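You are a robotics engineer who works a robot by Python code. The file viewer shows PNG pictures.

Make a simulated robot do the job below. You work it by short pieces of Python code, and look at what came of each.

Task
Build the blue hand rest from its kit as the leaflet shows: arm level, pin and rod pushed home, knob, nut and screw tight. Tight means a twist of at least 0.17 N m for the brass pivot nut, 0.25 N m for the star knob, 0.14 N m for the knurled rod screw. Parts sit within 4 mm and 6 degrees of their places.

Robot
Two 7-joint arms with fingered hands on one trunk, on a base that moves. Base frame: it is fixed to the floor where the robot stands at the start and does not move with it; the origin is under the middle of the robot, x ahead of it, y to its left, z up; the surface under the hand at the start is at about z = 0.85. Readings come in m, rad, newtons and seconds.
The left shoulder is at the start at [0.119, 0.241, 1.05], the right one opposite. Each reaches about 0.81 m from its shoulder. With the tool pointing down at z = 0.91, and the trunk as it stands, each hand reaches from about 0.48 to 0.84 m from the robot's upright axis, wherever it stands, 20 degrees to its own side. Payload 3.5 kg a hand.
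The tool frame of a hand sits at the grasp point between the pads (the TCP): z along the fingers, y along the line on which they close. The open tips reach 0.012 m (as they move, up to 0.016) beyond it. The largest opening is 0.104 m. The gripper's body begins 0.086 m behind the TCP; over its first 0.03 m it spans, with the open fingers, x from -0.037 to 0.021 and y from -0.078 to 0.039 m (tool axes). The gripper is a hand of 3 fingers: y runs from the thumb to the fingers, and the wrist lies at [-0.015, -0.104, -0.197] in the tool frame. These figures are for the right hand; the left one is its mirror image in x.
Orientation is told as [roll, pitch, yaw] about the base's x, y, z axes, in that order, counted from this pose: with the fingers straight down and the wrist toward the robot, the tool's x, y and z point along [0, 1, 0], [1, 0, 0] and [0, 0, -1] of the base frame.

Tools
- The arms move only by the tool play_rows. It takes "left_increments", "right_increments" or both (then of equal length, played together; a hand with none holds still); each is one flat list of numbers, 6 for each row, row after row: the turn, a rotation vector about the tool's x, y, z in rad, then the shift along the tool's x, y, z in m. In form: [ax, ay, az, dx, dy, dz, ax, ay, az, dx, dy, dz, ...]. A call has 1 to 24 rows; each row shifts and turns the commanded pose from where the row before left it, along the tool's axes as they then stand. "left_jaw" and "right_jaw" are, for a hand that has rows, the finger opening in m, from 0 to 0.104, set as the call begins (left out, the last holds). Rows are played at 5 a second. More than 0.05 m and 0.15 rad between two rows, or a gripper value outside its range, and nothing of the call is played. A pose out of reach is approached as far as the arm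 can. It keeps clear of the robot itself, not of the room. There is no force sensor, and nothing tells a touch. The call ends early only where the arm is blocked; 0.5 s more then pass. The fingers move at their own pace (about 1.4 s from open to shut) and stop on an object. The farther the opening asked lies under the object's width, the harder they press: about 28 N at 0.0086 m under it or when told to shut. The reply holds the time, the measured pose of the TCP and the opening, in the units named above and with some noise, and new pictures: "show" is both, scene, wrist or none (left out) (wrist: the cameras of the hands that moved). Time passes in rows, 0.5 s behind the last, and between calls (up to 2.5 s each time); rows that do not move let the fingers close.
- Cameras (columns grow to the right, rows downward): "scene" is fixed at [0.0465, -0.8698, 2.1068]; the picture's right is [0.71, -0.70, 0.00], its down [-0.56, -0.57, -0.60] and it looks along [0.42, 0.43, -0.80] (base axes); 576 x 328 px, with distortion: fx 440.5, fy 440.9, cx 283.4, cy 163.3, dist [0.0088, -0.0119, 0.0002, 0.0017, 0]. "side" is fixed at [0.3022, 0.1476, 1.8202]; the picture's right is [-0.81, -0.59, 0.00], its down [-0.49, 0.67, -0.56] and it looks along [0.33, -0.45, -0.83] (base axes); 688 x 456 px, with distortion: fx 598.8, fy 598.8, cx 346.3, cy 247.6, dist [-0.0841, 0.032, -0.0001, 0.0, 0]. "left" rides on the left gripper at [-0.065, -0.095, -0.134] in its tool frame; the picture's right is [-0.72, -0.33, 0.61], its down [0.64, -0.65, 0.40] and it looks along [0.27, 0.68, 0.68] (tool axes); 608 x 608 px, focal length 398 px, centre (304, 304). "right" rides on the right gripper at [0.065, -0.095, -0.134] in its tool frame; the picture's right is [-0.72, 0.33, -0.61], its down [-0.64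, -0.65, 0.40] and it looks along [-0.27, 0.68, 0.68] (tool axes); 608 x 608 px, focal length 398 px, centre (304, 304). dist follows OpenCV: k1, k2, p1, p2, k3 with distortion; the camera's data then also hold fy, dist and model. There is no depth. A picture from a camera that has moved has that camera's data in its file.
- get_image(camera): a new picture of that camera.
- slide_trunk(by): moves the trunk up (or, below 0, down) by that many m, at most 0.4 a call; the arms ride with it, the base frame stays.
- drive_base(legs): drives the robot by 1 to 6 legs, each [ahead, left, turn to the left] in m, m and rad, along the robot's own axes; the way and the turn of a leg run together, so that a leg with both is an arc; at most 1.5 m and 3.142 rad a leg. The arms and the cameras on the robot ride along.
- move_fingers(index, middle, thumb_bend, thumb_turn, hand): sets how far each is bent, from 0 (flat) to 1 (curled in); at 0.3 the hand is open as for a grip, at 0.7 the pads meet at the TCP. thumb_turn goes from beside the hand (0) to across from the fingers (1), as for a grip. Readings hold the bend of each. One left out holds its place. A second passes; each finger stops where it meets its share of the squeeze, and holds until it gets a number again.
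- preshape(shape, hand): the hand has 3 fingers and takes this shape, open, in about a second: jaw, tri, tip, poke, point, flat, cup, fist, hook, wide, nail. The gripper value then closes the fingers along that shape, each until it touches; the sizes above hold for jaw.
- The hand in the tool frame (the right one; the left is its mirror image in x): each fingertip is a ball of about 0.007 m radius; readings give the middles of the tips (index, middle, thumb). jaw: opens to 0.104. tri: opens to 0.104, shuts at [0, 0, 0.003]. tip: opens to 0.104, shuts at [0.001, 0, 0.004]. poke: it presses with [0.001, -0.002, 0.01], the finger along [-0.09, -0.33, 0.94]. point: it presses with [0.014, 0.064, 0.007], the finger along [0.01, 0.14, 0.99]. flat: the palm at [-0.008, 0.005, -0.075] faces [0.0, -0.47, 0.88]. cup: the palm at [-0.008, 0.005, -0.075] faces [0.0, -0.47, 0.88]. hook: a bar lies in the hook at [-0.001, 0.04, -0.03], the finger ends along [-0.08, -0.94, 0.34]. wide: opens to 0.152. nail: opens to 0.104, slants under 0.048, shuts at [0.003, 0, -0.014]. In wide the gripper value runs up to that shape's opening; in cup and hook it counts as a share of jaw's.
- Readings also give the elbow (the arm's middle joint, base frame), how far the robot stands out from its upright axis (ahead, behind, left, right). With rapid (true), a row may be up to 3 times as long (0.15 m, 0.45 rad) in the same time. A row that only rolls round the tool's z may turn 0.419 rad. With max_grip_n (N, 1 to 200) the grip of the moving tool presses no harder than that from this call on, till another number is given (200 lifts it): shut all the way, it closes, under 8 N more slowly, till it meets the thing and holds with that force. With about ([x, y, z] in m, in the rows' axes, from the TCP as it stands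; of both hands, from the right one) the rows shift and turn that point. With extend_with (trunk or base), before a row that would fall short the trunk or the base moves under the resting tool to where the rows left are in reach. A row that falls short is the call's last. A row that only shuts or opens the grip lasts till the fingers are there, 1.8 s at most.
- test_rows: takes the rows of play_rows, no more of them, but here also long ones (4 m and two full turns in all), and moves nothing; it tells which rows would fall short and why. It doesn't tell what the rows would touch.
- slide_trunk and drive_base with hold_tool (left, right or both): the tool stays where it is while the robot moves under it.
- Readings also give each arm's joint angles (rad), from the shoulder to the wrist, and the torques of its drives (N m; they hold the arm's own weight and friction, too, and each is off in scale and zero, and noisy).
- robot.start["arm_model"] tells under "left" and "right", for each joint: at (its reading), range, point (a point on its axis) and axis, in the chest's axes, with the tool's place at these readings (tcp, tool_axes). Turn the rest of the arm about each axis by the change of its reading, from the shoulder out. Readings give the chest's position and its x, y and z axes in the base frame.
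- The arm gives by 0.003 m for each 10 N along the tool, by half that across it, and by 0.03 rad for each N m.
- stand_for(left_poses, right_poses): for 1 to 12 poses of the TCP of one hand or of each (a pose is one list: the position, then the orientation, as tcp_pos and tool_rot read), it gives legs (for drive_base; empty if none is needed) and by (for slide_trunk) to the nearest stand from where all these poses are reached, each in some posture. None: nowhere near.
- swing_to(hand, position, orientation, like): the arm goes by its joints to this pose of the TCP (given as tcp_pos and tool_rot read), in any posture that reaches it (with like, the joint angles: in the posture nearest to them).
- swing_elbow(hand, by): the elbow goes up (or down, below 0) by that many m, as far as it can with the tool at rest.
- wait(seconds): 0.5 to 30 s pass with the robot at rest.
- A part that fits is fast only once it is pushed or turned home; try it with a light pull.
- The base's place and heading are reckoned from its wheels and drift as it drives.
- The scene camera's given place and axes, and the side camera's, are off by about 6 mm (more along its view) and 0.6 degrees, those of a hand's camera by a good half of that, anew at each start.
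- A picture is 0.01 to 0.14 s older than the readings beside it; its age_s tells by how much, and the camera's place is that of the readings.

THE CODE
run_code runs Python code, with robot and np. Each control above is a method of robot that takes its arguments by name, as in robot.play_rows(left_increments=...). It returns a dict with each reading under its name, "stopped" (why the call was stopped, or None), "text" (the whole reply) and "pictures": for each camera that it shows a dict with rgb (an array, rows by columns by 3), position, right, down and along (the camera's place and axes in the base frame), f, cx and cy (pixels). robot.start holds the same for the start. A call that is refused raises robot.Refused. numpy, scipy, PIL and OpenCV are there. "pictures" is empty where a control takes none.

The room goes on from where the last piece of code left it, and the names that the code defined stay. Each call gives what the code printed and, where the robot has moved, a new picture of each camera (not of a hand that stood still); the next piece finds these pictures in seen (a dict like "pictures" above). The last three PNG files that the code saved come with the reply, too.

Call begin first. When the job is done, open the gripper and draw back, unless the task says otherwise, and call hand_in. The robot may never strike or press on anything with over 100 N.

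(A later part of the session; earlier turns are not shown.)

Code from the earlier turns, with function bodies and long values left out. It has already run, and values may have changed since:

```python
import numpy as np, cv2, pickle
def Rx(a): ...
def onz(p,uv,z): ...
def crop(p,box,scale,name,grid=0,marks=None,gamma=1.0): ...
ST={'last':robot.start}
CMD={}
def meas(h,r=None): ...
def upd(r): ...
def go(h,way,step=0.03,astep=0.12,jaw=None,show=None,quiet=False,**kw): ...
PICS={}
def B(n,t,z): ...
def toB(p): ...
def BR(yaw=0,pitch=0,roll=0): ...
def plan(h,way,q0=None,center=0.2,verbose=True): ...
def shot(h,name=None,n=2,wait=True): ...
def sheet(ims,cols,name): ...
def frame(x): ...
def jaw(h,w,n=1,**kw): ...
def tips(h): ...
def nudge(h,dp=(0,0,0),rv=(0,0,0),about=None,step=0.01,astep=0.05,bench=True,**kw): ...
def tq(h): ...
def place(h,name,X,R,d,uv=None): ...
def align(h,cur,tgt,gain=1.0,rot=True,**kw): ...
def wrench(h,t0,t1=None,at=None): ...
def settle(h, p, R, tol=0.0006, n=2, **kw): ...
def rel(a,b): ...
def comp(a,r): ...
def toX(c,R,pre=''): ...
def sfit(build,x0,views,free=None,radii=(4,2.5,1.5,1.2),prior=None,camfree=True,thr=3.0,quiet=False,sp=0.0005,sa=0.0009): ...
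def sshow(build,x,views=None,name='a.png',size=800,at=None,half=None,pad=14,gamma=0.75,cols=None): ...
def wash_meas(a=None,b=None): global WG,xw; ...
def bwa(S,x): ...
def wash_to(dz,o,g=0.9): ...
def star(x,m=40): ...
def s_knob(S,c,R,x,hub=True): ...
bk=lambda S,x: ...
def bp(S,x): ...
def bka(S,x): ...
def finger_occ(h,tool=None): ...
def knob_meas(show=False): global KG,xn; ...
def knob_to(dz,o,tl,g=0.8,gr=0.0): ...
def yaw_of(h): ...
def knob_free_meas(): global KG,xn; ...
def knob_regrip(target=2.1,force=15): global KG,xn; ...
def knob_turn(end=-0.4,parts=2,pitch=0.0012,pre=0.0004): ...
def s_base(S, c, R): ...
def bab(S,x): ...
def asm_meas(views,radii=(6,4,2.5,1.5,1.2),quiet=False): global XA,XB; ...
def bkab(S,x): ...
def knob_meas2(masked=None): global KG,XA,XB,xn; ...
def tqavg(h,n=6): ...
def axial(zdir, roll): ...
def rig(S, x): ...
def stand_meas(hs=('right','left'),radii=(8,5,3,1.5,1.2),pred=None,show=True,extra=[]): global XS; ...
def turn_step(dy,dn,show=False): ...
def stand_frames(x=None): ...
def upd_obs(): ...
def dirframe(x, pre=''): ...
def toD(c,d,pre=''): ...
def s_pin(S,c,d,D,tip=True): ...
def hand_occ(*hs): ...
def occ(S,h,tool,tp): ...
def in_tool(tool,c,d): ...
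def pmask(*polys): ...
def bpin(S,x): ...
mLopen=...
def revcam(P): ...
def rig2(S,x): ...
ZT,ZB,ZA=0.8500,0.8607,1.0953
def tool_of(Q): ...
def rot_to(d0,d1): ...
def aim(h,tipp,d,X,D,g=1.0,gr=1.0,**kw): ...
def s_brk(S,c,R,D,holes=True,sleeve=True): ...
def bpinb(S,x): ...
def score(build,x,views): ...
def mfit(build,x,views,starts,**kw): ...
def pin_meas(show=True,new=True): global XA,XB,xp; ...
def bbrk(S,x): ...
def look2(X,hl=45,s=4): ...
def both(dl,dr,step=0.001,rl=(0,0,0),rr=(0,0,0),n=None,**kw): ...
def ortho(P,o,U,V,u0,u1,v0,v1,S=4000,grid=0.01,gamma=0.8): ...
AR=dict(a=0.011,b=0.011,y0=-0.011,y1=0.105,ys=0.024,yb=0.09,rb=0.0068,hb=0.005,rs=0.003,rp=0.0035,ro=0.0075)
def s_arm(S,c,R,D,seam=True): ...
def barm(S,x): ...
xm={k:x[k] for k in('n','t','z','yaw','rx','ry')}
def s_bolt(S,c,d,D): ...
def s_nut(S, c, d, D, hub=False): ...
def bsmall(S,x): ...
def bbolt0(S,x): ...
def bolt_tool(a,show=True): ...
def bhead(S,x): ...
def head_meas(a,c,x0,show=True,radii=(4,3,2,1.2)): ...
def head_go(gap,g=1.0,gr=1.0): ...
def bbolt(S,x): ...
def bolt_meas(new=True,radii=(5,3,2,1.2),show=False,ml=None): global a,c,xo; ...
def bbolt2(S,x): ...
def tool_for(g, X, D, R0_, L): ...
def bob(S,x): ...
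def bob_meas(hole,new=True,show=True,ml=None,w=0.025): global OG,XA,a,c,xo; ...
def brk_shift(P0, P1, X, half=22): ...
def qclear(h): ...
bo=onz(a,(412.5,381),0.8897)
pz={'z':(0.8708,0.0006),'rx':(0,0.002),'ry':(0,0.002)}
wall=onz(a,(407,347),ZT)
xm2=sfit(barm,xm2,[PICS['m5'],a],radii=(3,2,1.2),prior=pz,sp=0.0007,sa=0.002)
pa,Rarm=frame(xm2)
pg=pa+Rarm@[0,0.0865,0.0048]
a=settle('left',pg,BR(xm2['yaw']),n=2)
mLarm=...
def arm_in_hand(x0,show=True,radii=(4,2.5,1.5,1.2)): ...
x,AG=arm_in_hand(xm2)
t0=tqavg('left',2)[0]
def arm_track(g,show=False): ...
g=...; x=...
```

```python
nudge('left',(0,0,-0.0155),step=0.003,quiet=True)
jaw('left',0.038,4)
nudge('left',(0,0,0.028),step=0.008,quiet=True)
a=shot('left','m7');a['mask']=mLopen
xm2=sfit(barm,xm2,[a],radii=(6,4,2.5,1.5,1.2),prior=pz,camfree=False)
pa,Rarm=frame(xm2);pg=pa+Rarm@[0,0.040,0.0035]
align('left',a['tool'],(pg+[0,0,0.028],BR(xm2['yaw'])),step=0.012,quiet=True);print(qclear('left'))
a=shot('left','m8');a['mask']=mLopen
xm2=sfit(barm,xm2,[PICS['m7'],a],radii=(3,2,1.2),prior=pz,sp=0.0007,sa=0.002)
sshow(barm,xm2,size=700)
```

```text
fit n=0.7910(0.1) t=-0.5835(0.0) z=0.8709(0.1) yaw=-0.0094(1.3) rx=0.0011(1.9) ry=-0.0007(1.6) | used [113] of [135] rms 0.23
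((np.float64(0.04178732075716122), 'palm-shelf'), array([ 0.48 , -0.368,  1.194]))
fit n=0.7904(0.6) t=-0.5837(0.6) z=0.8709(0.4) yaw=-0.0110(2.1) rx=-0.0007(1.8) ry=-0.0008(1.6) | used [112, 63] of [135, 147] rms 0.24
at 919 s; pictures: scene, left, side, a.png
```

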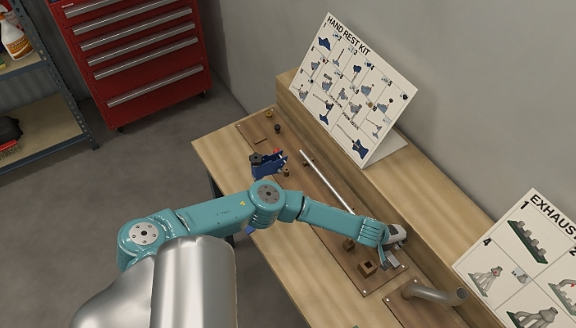

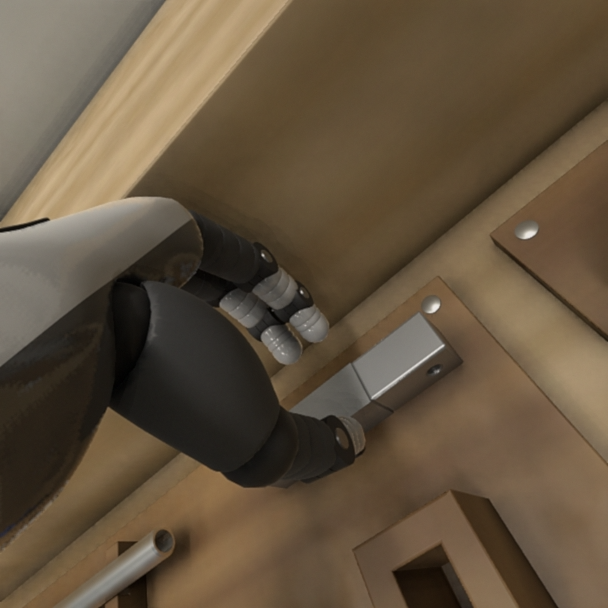

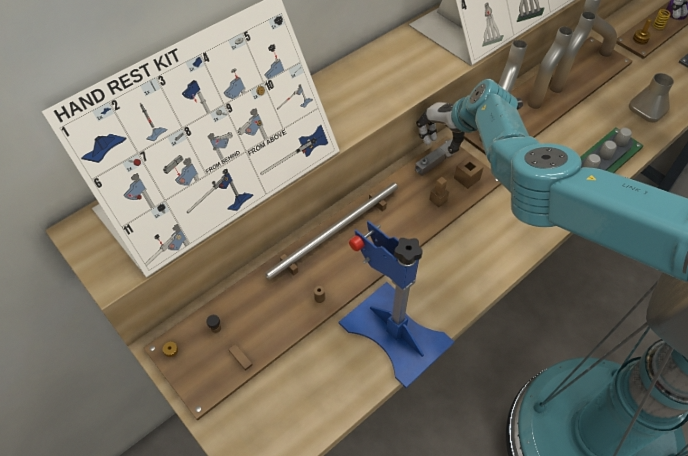

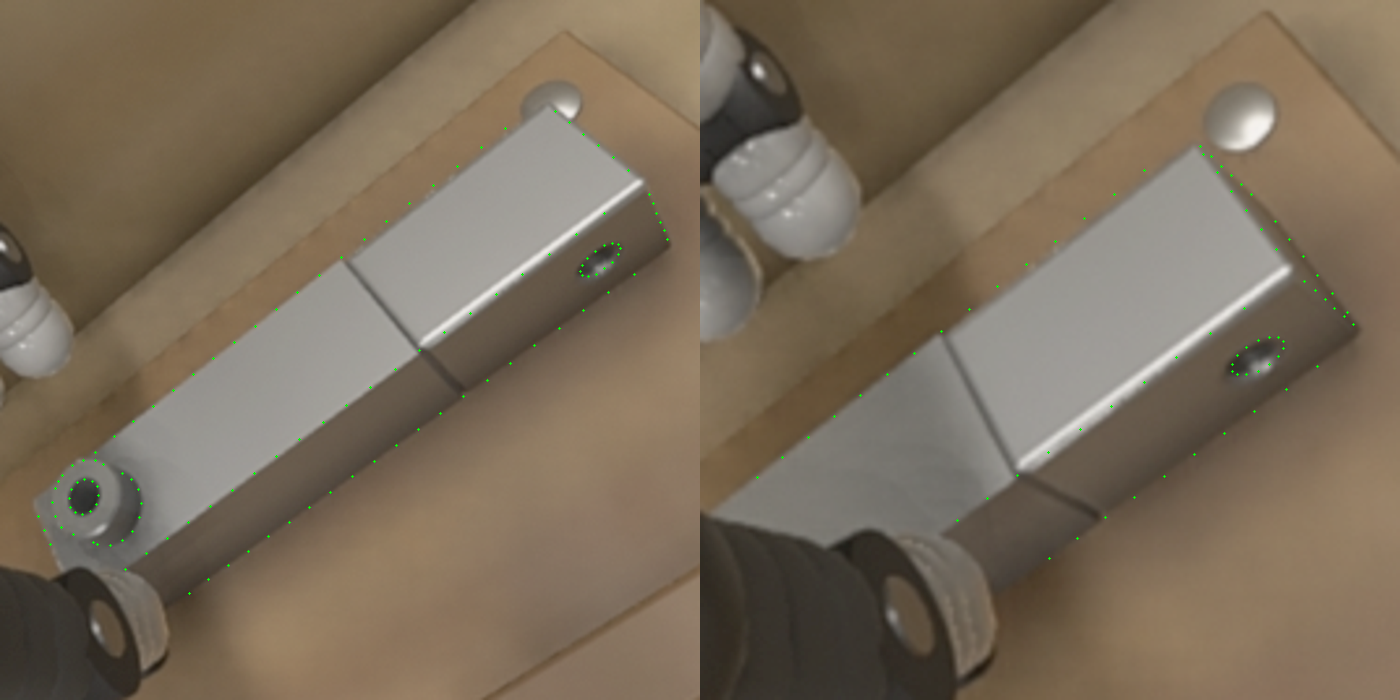

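```python
pa,Rarm=frame(xm2);pg=pa+Rarm@[0,0.040,0.0035]
align('left',a['tool'],(pg+[0,0,0.006],BR(xm2['yaw'])),step=0.008,quiet=True)
a=settle('left',pg,BR(xm2['yaw']),n=2)
jaw('left',0.0,5,max_grip_n=27);tips('left')
def arm_track(g,yg,show=False,starts=(0,0.04,-0.04)):
    a=shot('left','al',n=1);a['mask']=mLarm;c0,R0_=comp(a['tool'],g);gp=c0+R0_@[0,yg,0];best=None
    for dr in starts:
        R1=R0_@Rx(dr);x0=toX(gp-R1@[0,yg,0],R1);x=sfit(barm,x0,[a],radii=(4,2.5,1.5,1.2),camfree=False,quiet=True,prior={'ry':(x0['ry'],0.02),'yaw':(x0['yaw'],0.02),'n':(x0['n'],0.002),'t':(x0['t'],0.002)});s_=score(barm,x,[a])
        if best is None or s_>best[0]: best=(s_,x)
    x=best[1];g=rel(a['tool'],frame(x))
    print('t',ST['last']['clock'],'score %.2f'%best[0],{k:round(float(v),4) for k,v in x.items()},'grip pt',((g[0]+g[1]@[0,yg,0])*1000).round(1),'y-axis',g[1][:,1].round(3),'roll %.3f'%g[1][1,2])
    if show: sshow(barm,x,[a],size=700)
    return x,g
x,AG=arm_track(rel(a['tool'],frame(xm2)),0.04)
t0=tqavg('left',3)[0]
nudge('left',(0,0,0.015),step=0.004,quiet=True)
x,g=arm_track(AG,0.04);t1=tqavg('left',4)[0];print(wrench('left',t0,t1))
x,g=arm_track(g,0.04,show=True)
```

```text
settled [ 0.4 -0.6 -0.1] [ 0.4  1.6 -2. ]
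tri w 0.0151 [[-0.0094, 0.0124, 0.0026], [0.0081, 0.0128, 0.0036], [0.0003, -0.0182, 0.0018]] [0.66, 0.66, 0.61, 1.0]
t 925.6 score 0.58 {'n': 0.7937, 't': -0.5831, 'z': 0.8644, 'rx': 0.0631, 'ry': 0.0242, 'yaw': 0.0259} grip pt [1.3 0.9 7.2] y-axis [ 0.997 -0.032 -0.064] roll 0.024
t 928.8 score 0.62 {'n': 0.7952, 't': -0.5811, 'z': 0.8773, 'rx': 0.0478, 'ry': 0.029, 'yaw': 0.065} grip pt [1.8 2.1 8.9] y-axis [ 0.996 -0.07  -0.049] roll 0.031
[-1.5913  0.8435  4.0237 -0.0981 -0.111  -0.0486]
t 931.4 score 0.54 {'n': 0.7936, 't': -0.5806, 'z': 0.8773, 'rx': 0.0629, 'ry': 0.0424, 'yaw': 0.0493} grip pt [2.4 1.2 8.1] y-axis [ 0.997 -0.053 -0.064] roll 0.045
at 931 s; pictures: scene, left, side, a.png
```

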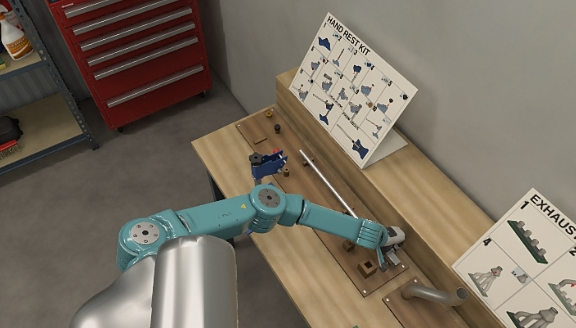

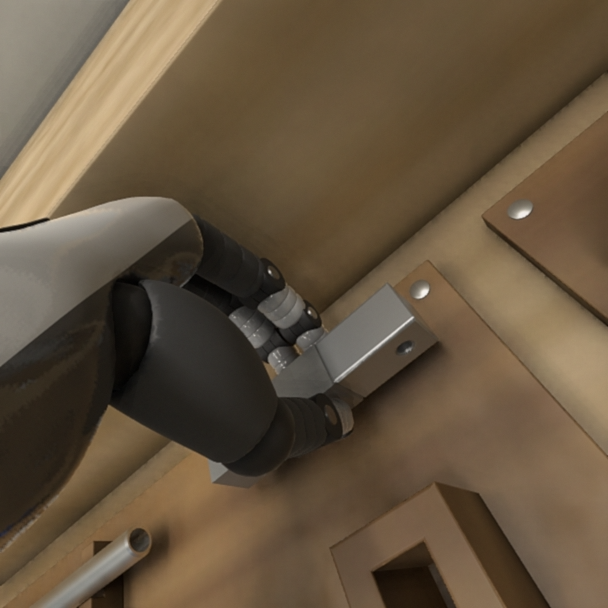

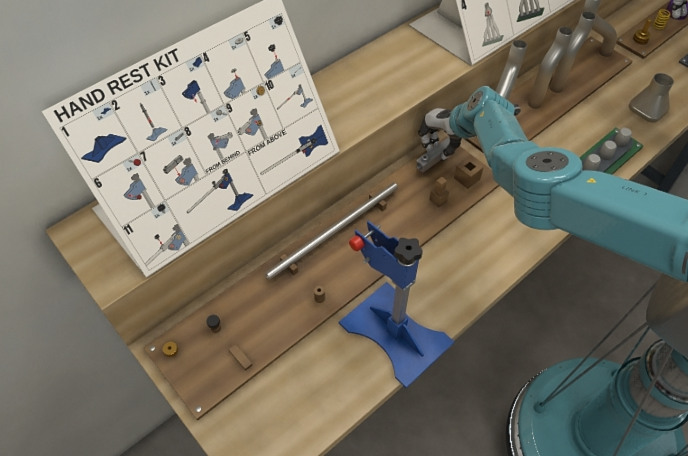

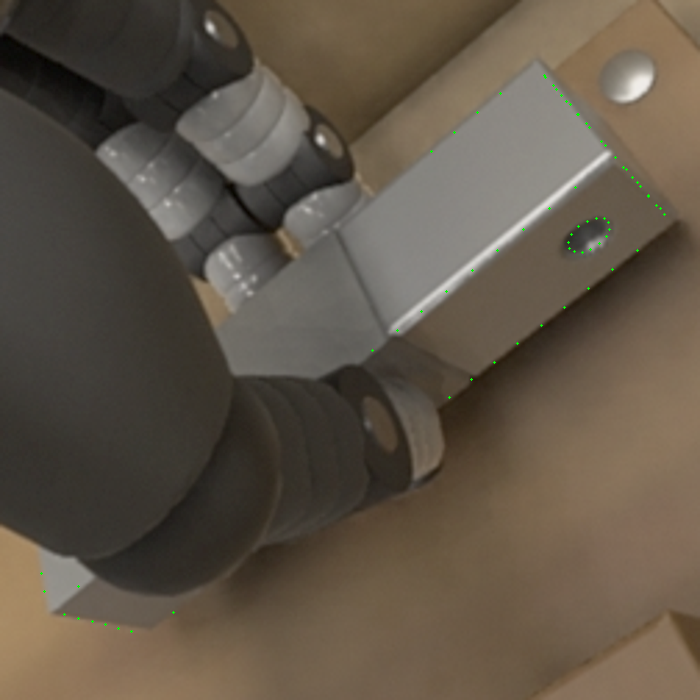

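```python
ref=PICS['al']
go('left',[(B(0.785,-0.54,0.96),None),(B(0.75,-0.53,1.03),None),(B(0.66,-0.49,1.20),None)],step=0.02,quiet=True);print(qclear('left'))
a=shot('left','al2',n=1);tips('left')
sheet([crop(P,(190,260,470,500),2.5,None,gamma=0.8) for P in(ref,a)],2,'a.png')
```

```text
((np.float64(0.1687627216744537), 'upper-post'), array([ 0.447, -0.218,  1.346]))
tri w 0.0127 [[-0.0089, 0.0101, 0.0034], [0.0048, 0.0131, 0.0043], [0.0026, -0.0192, 0.0035]] [0.68, 0.65, 0.62, 1.0]
at 936 s; pictures: scene, left, side, a.png
```

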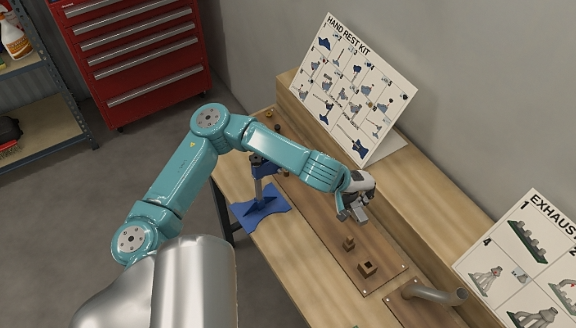

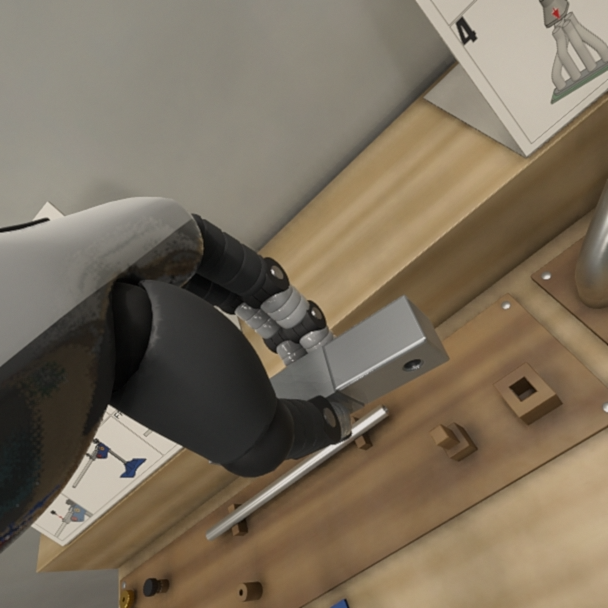

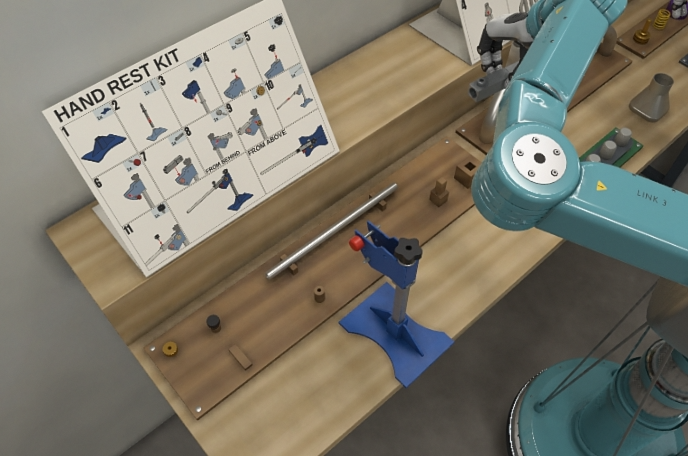

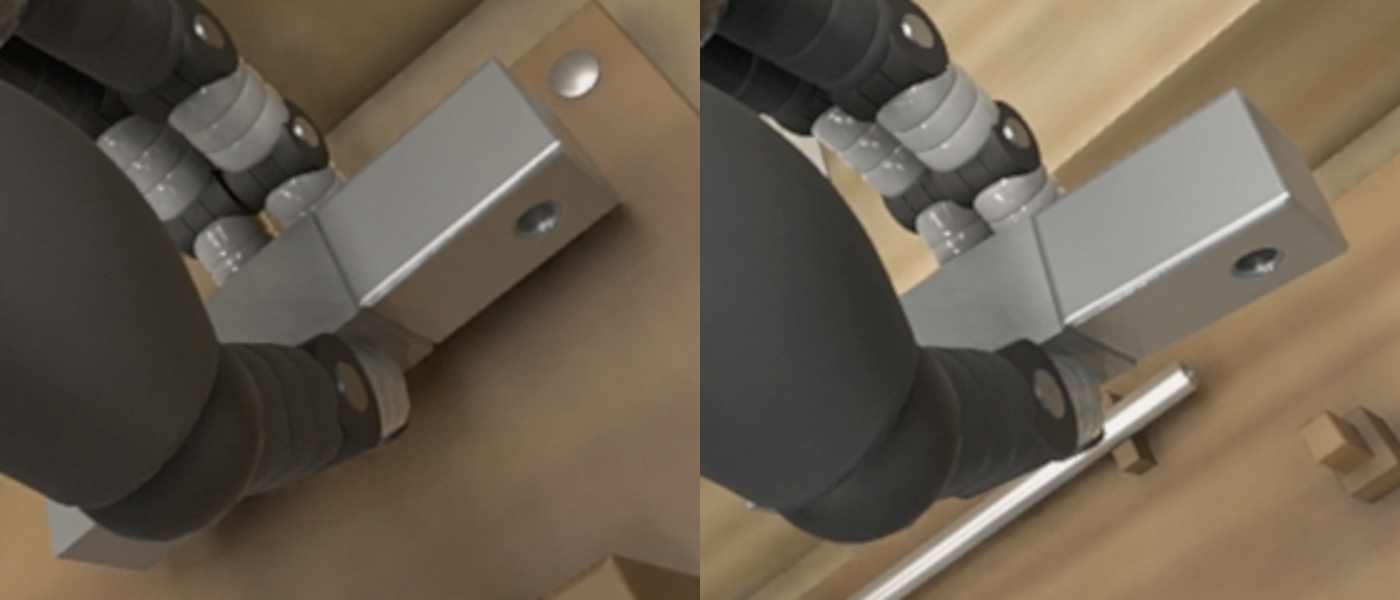

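```python
go('left',[(B(0.61,-0.47,1.08),None),(B(0.60,-0.47,0.885),None)],step=0.035,quiet=True,jaw=0.0,max_grip_n=18);print(qclear('left'));tips('left')
ims=[crop(a,(190,260,470,500),2,None,gamma=0.8)]
for i in range(3):
    P=shot('left',n=1);tips('left');ims.append(crop(P,(190,260,470,500),2,None,gamma=0.8));upd(robot.wait(seconds=1.5))
sheet(ims,2,'a.png')
```

```text
((np.float64(0.05713714091850645), 'palm-bench'), array([ 0.421, -0.208,  1.188]))
tri w 0.0139 [[-0.0077, 0.0125, 0.004], [0.0083, 0.0121, 0.0031], [-0.0001, -0.0189, 0.0027]] [0.66, 0.67, 0.61, 1.0]
tri w 0.014 [[-0.0088, 0.0122, 0.0038], [0.0083, 0.0121, 0.0031], [-0.0005, -0.0182, 0.0033]] [0.66, 0.66, 0.61, 1.0]
tri w 0.0144 [[-0.0088, 0.0122, 0.0038], [0.0083, 0.0121, 0.0031], [-0.0005, -0.0182, 0.0033]] [0.66, 0.66, 0.61, 1.0]
tri w 0.0144 [[-0.0088, 0.0122, 0.0038], [0.0083, 0.0121, 0.0031], [-0.0005, -0.0182, 0.0033]] [0.66, 0.66, 0.61, 1.0]
at 945 s; pictures: scene, left, side, a.png
```

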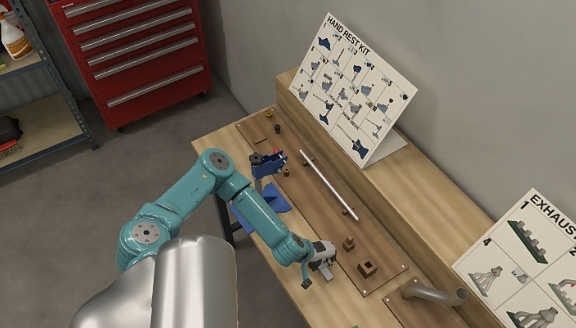

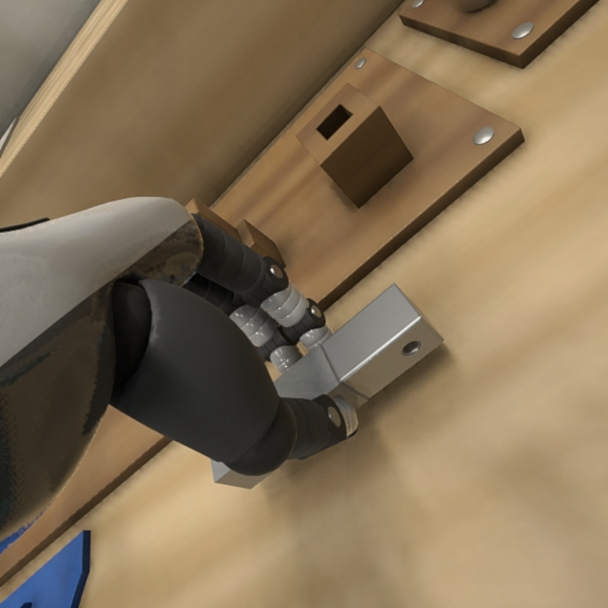

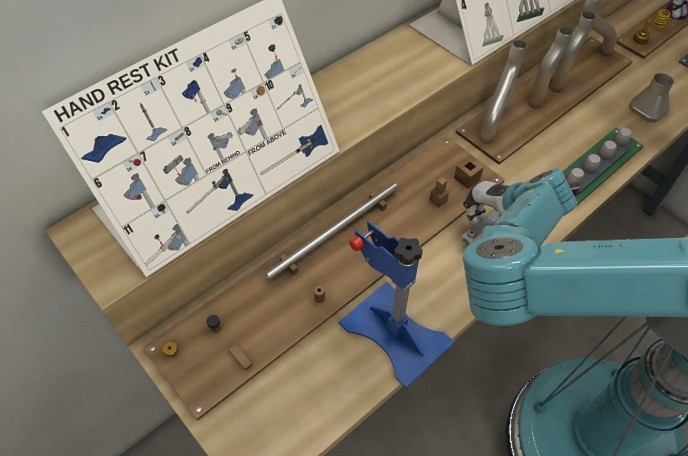

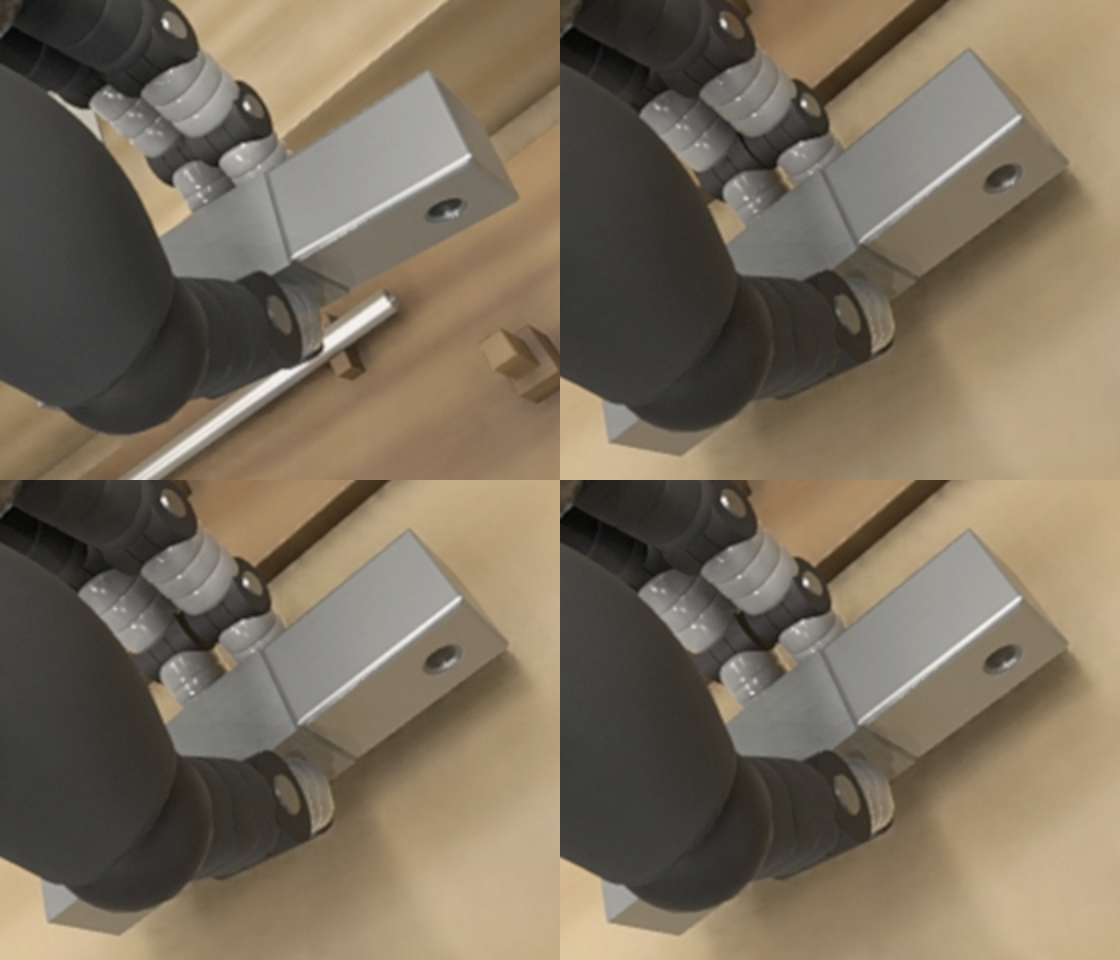

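```python
go('left',[(B(0.62,-0.47,1.05),None),(B(0.68,-0.47,1.19),None)],step=0.025,quiet=True,jaw=0.0,max_grip_n=17);tips('left')
P1=shot('left',n=1);tp_=np.array(ST['last']['left_fingertips']);ims=[crop(P1,(190,260,470,500),2,None,gamma=0.8)]
if abs(tp_[2,0]-tp_[:2,0].mean())<0.0025:
    r=upd(robot.drive_base(legs=[[-0.002,0.443,0.006]]));print(r['robot x, y, heading'],toB(np.r_[r['robot x, y, heading'][:2],0]),r['stopped'])
    P2=shot('left',n=1);CMD['left']=P2['tool'];tips('left');ims.append(crop(P2,(190,260,470,500),2,None,gamma=0.8));print(toB(P2['tool'][0]))
    way=[(B(0.62,0.0,1.10),BR(-0.8)),(B(0.585,0.0,0.90),BR(-np.pi/2))];plan('left',way)
sheet(ims,2,'a.png')
```

```text
tri w 0.0151 [[-0.0094, 0.0134, 0.0042], [0.0083, 0.0121, 0.0031], [-0.0004, -0.0192, 0.0026]] [0.66, 0.66, 0.61, 1.0]
[0.1151, -0.1959, -0.214] [ 0.1539 -0.1671  0.    ] None
tri w 0.0143 [[-0.0097, 0.0141, 0.0039], [0.0083, 0.0121, 0.0031], [-0.0004, -0.0192, 0.0026]] [0.65, 0.66, 0.61, 1.0]
[ 0.6855 -0.0187  1.1916]
 plan [ 0.62 -0.    1.1 ] clear 0.170 palm-post margin 0.50 err 0.0000 [ 1.42  0.97 -1.31  2.02  1.34 -1.06  0.26]
 plan [ 0.585 -0.     0.9  ] clear 0.074 palm-bench margin 0.54 err 0.0000 [ 0.86  0.78 -1.12  1.58  1.59 -1.06 -1.03]
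at 952 s; pictures: scene, right, left, side, a.png
```

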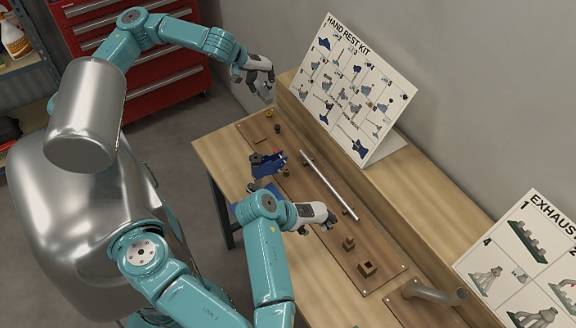

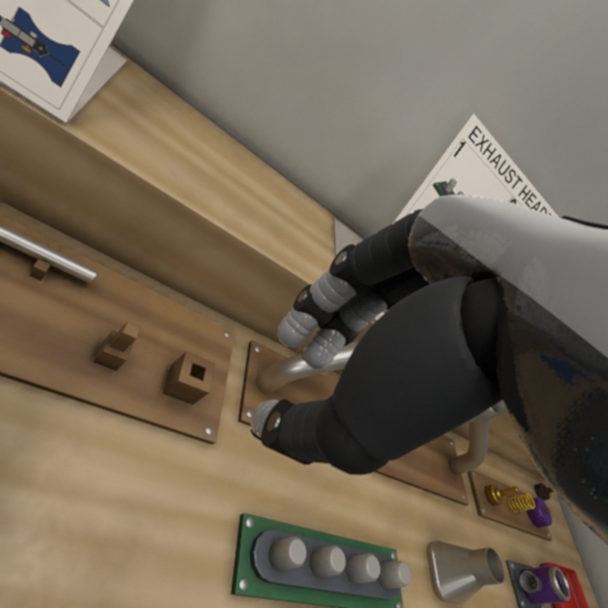

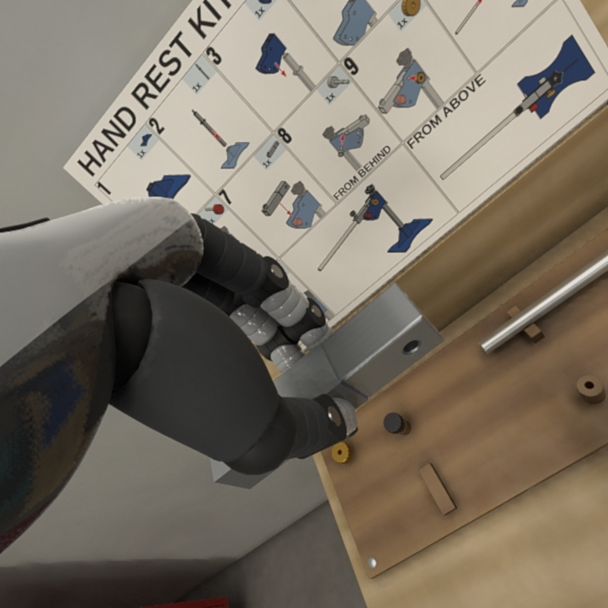

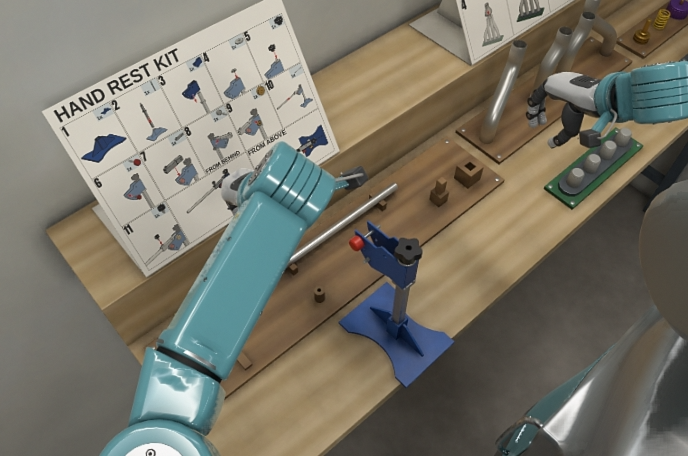

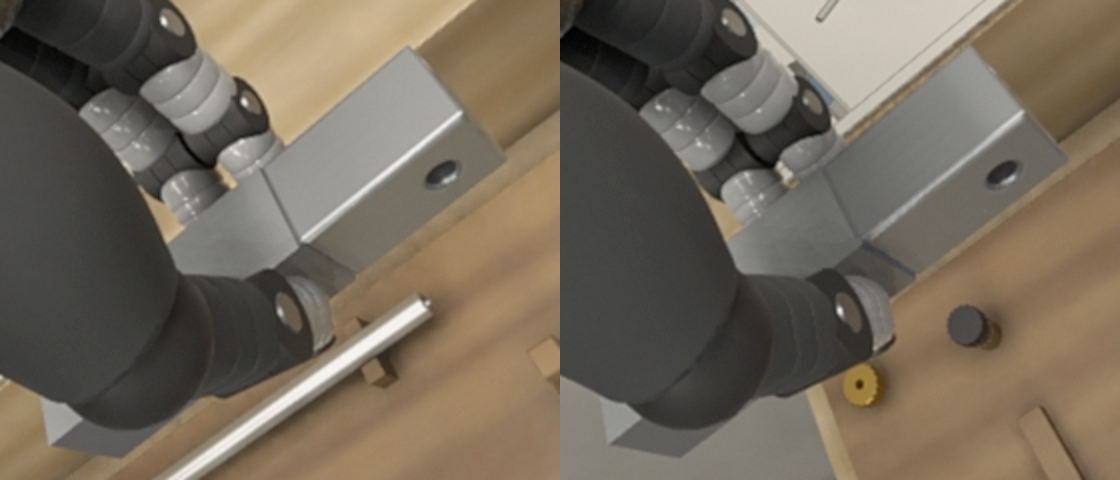

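```python
go('left',way,step=0.025,astep=0.1,quiet=True)
a=settle('left',B(0.585,0.0,0.874),BR(-np.pi/2),n=1)
t0=tq('left')
for i in range(4):
    nudge('left',(0,0,-0.003),step=0.0015,quiet=True);upd(robot.wait(seconds=0.5))
    f=wrench('left',t0);print(toB(meas('left')[0]).round(4),f.round(1))
    if f[2]<-2.5: break
P=shot('left','al');crop(P,(190,240,490,520),3,'a.png',gamma=0.8)
```

```text
settled [0.3 1.4 3.5] [ 1.3 -1.9  1.7]
[ 0.5844 -0.0001  0.8746] [-0.6 -0.4 -0.2  0.  -0.1  0. ]
[ 0.5846 -0.0005  0.8717] [ 0.8 -0.7 -1.6 -0.1  0.2 -0.2]
[ 0.5851 -0.0002  0.8675] [ 1.  -0.8 -1.7 -0.   0.2 -0.2]
[ 0.5844 -0.0002  0.867 ] [ 0.5 -1.  -1.6  0.   0.1 -0.1]
at 963 s; pictures: scene, left, side, a.png
```

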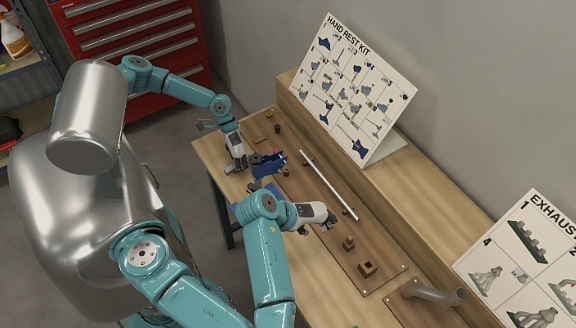

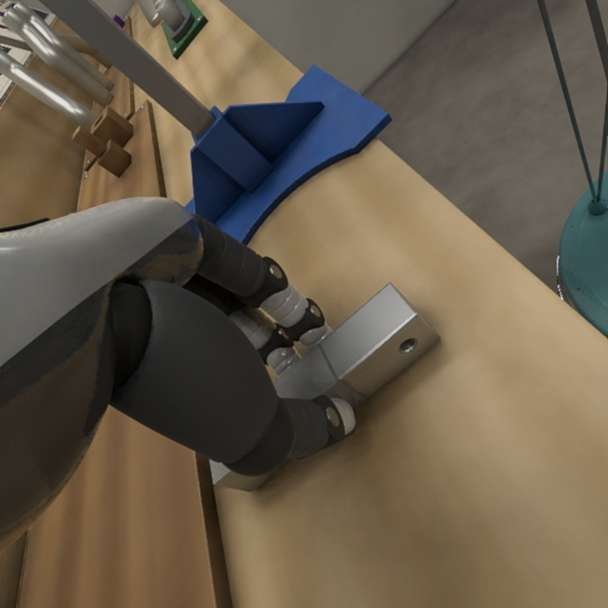

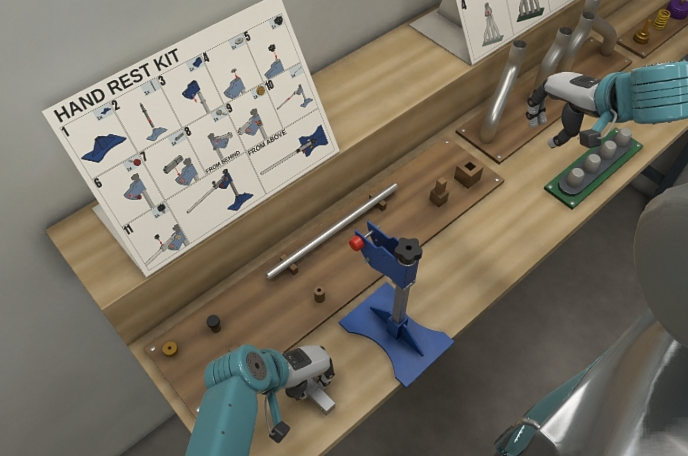

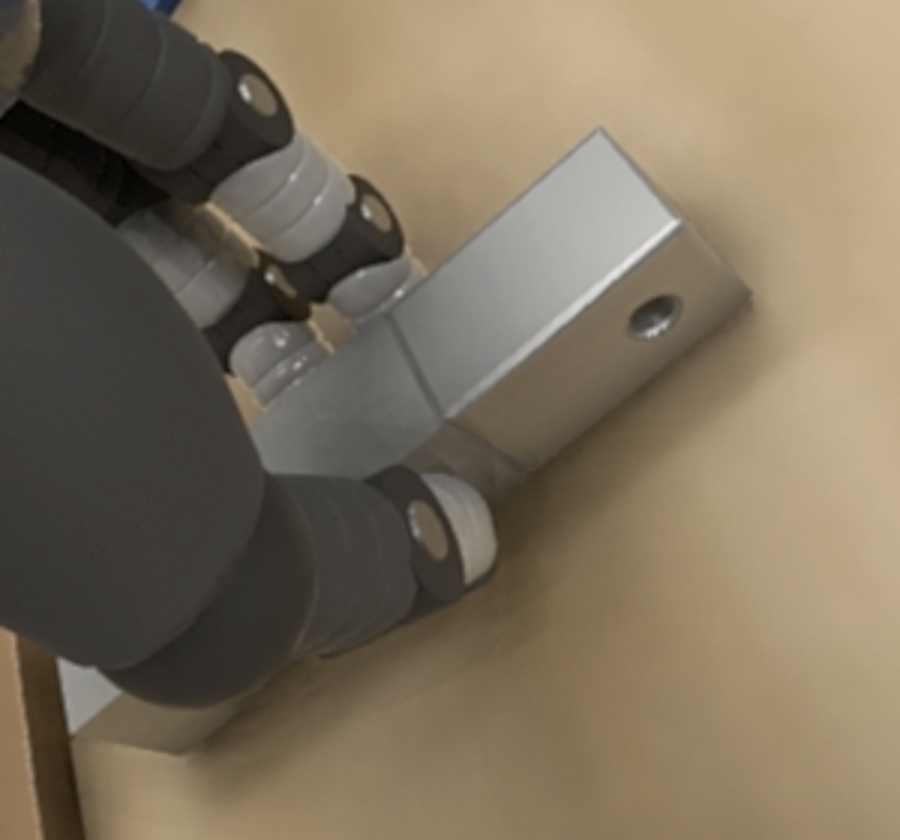

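```python
nudge('left',(0,0,-0.002),step=0.001,quiet=True);upd(robot.wait(seconds=0.5));print(toB(meas('left')[0]).round(4),wrench('left',t0).round(1))
tl=shot('left')['tool']
jaw('left',0.04,4);nudge('left',(0,0,0.03),step=0.01,quiet=True)
CMD['left']=shot('left')['tool']
Xa=B(0.59,0.0,0.86);nm_=[]
for nm,R,dd,uv in[('m9',BR(-1.57),0.2,(450,340)),('m10',BR(-1.3,-0.45),0.21,(450,380)),('m11',BR(-0.5,-0.1),0.21,(450,340))]:
    p,R=place('left','',Xa,R,dd,uv);print(toB(p))
    if toB(p)[2]<0.91: p=p+[0,0,0.91-toB(p)[2]]
    go('left',[(p,R)],step=0.02,quiet=True);P=shot('left',nm,n=3);P['mask']=mLopen;nm_.append(nm)
xm3=dict(n=0.545,t=0.0015,z=0.8605,yaw=-np.pi/2,rx=0,ry=0)
pz={'z':(0.8605,0.0007),'rx':(0,0.002),'ry':(0,0.002)}
xm3=sfit(barm,xm3,nm_,radii=(7,4,2.5,1.5,1.2),prior=pz,sp=0.0007,sa=0.002);sshow(barm,xm3,size=750,cols=2)
```

```text
[0.5841 0.0007 0.8654] [-1.4 -0.7 -2.6  0.2 -0.3  0.1]
[0.6407 0.0028 0.9062]
[0.621  0.03   0.9175]
[0.6027 0.0502 0.914 ]
fit n=0.5450(0.5) t=0.0020(0.4) z=0.8607(0.4) yaw=-1.5336(1.5) rx=0.0015(1.4) ry=-0.0002(1.5) | used [126, 129, 114] of [136, 146, 132] rms 0.22
at 975 s; pictures: scene, left, side, a.png
```

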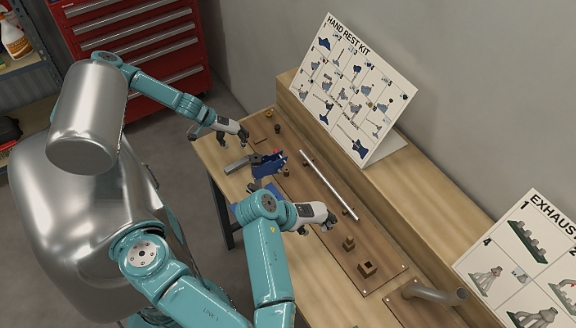

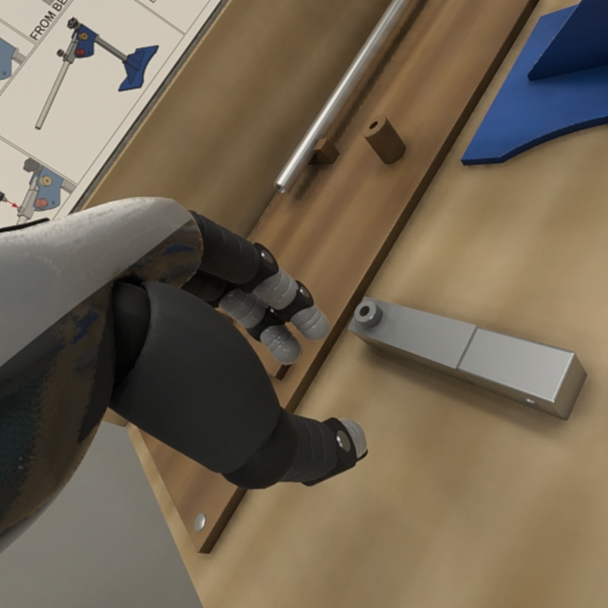

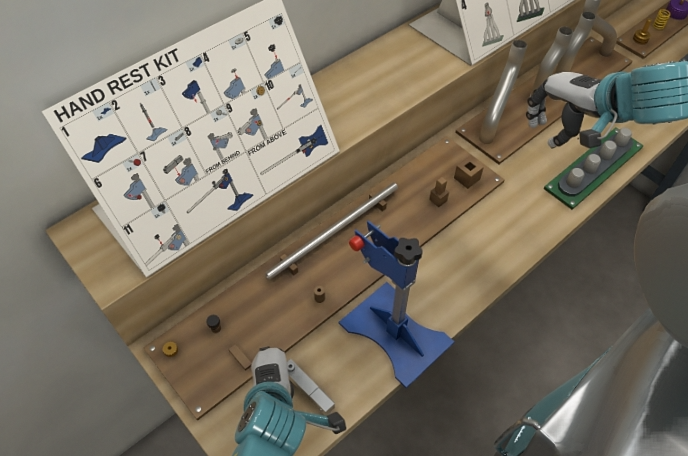

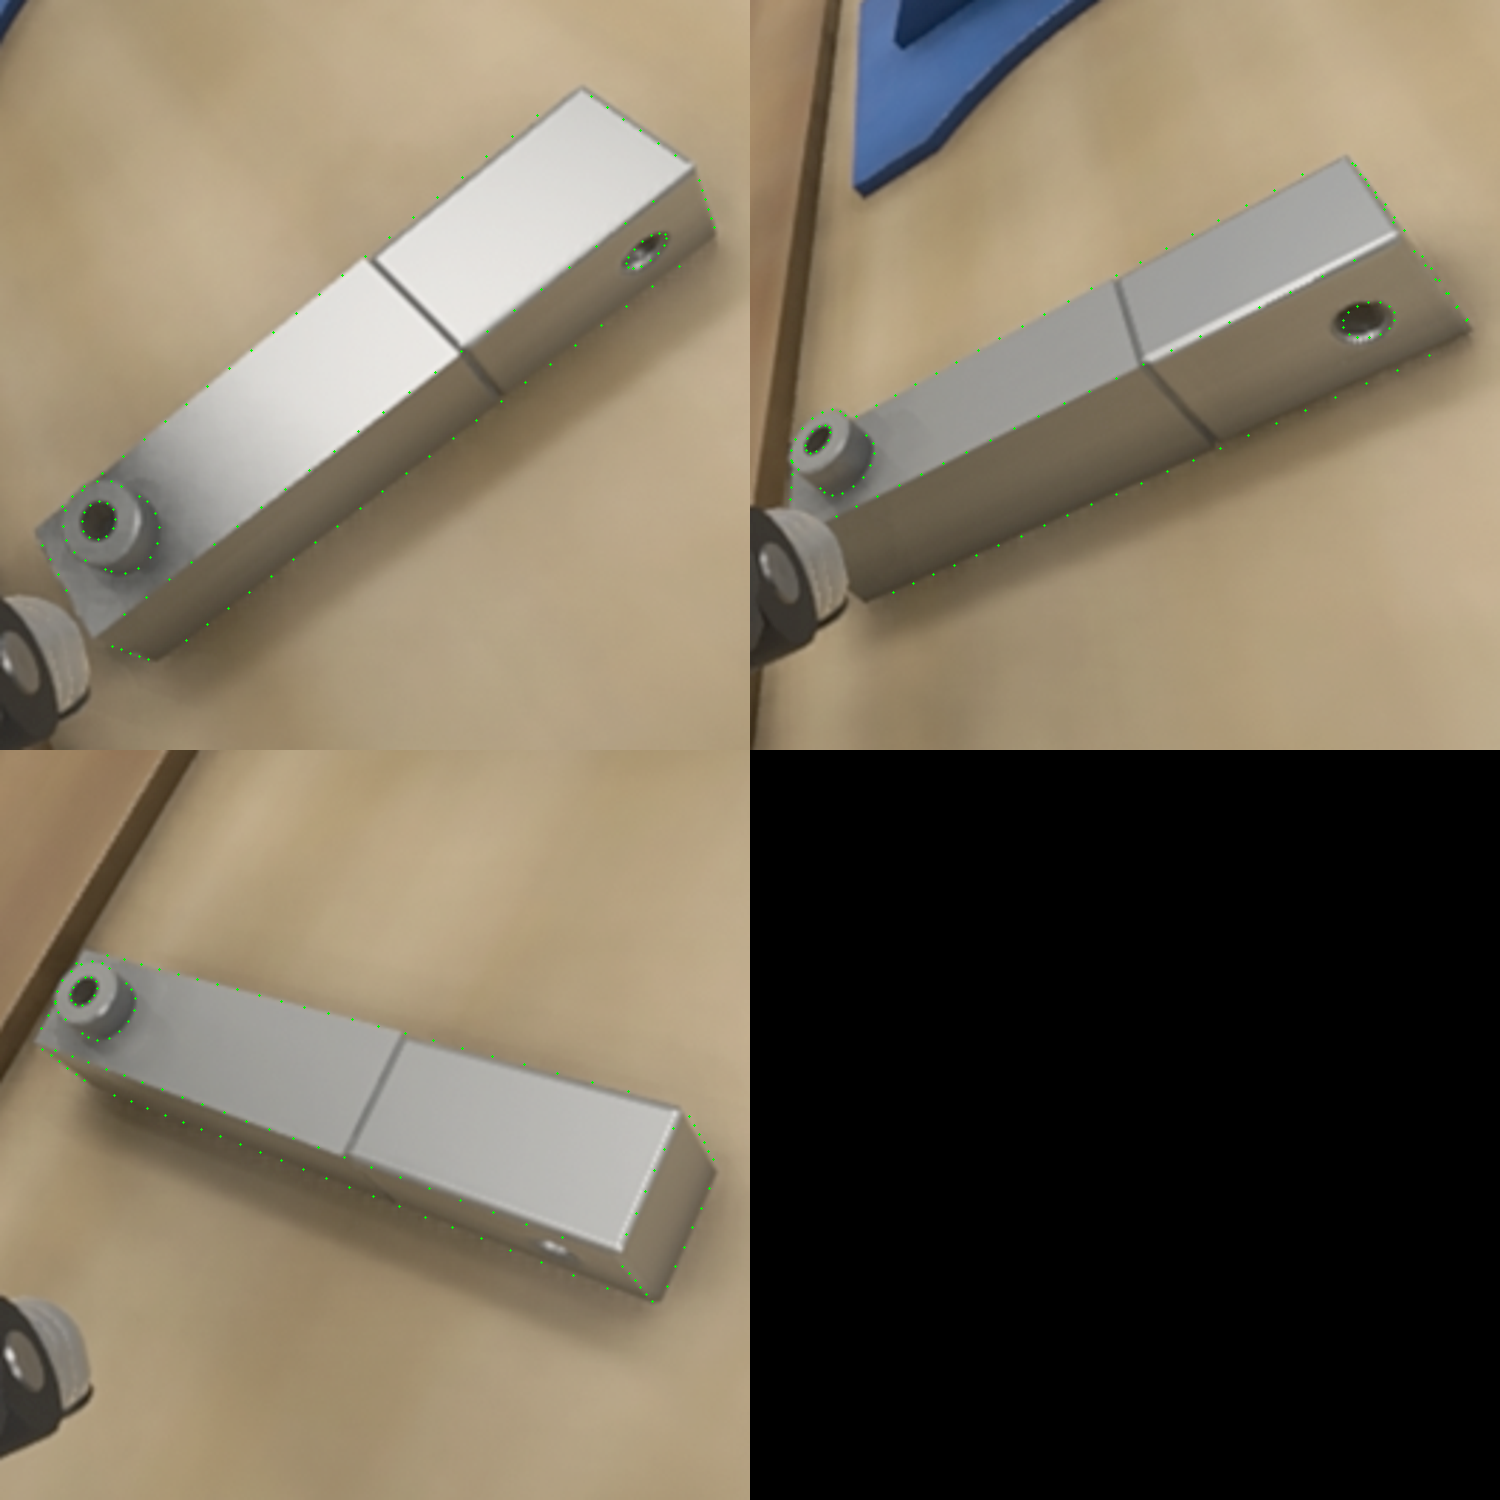

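```python
AR.update(ys=0.0285,c=0.001,ap=0.011,rp=0.004,zp=0.0,ya=0.0,ce=0.0005)
def s_arm(S,c,R,D):
    a,b,k,ap=D['a'],D['b'],D['c'],D['ap']
    S.prism(c,R[:,2],R[:,0],R[:,1],[(b,a),(-b,a),(-b,-a),(b,-a)],D['ys'],D['y1'],6,16,crease=True,caps=(0,1),trim=(0.15,0.85))
    pr=[(ap,ap-k),(ap-k,ap),(-ap+k,ap),(-ap,ap-k),(-ap,-ap+k),(-ap+k,-ap),(ap-k,-ap),(ap,-ap+k)]
    S.prism(c,R[:,2],R[:,0],R[:,1],pr,D['y0'],D['ys'],[0,7]*4,12,caps=(1,0),trim=(0.15,0.85))
    S.cyl(c+R@[0,D['yb'],b],c+R@[0,D['yb'],b+D['hb']],D['rb'],2,16)
    S.hole(c+R@[0,D['yb'],b+D['hb']],R[:,2],D['rs'],0,12)
    for sg in(1,-1): S.hole(c+R@[sg*ap,0,D['zp']],sg*R[:,0],D['rp'],0,16)
    S.hole(c+R@[0,D['y1'],0],R[:,1],D['ro'],0,16)
RF=['a','b','y0','y1','yb','c','rp','zp','hb','rb']
x=dict(xm3,**{'r_'+k:AR[k] for k in RF})
x=sfit(barm,x,nm_,radii=(2,1.5,1.2,1.0),prior=dict(pz,r_c=(0.001,0.0005)),sp=0.0007,sa=0.002);sshow(barm,x,size=750,cols=2)
print(toB(onz(PICS['m9'],(0,0),0.87)) if 0 else '')
```

```text
fit n=0.5454(0.5) t=0.0016(0.6) z=0.8599(0.6) yaw=-1.5402(1.7) rx=0.0000(1.7) ry=-0.0002(1.7) r_a=0.0111(0.0) r_b=0.0110(0.1) r_y0=-0.0103(0.1) r_y1=0.1005(0.4) r_yb=0.0870(0.3) r_c=0.0015(0.1) r_rp=0.0037(0.1) r_zp=0.0006(0.1) r_hb=0.0080(0.1) r_rb=0.0068(0.1) | used [141, 127, 121] of [146, 143, 128] rms 0.18
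at 975 s; pictures: a.png
```

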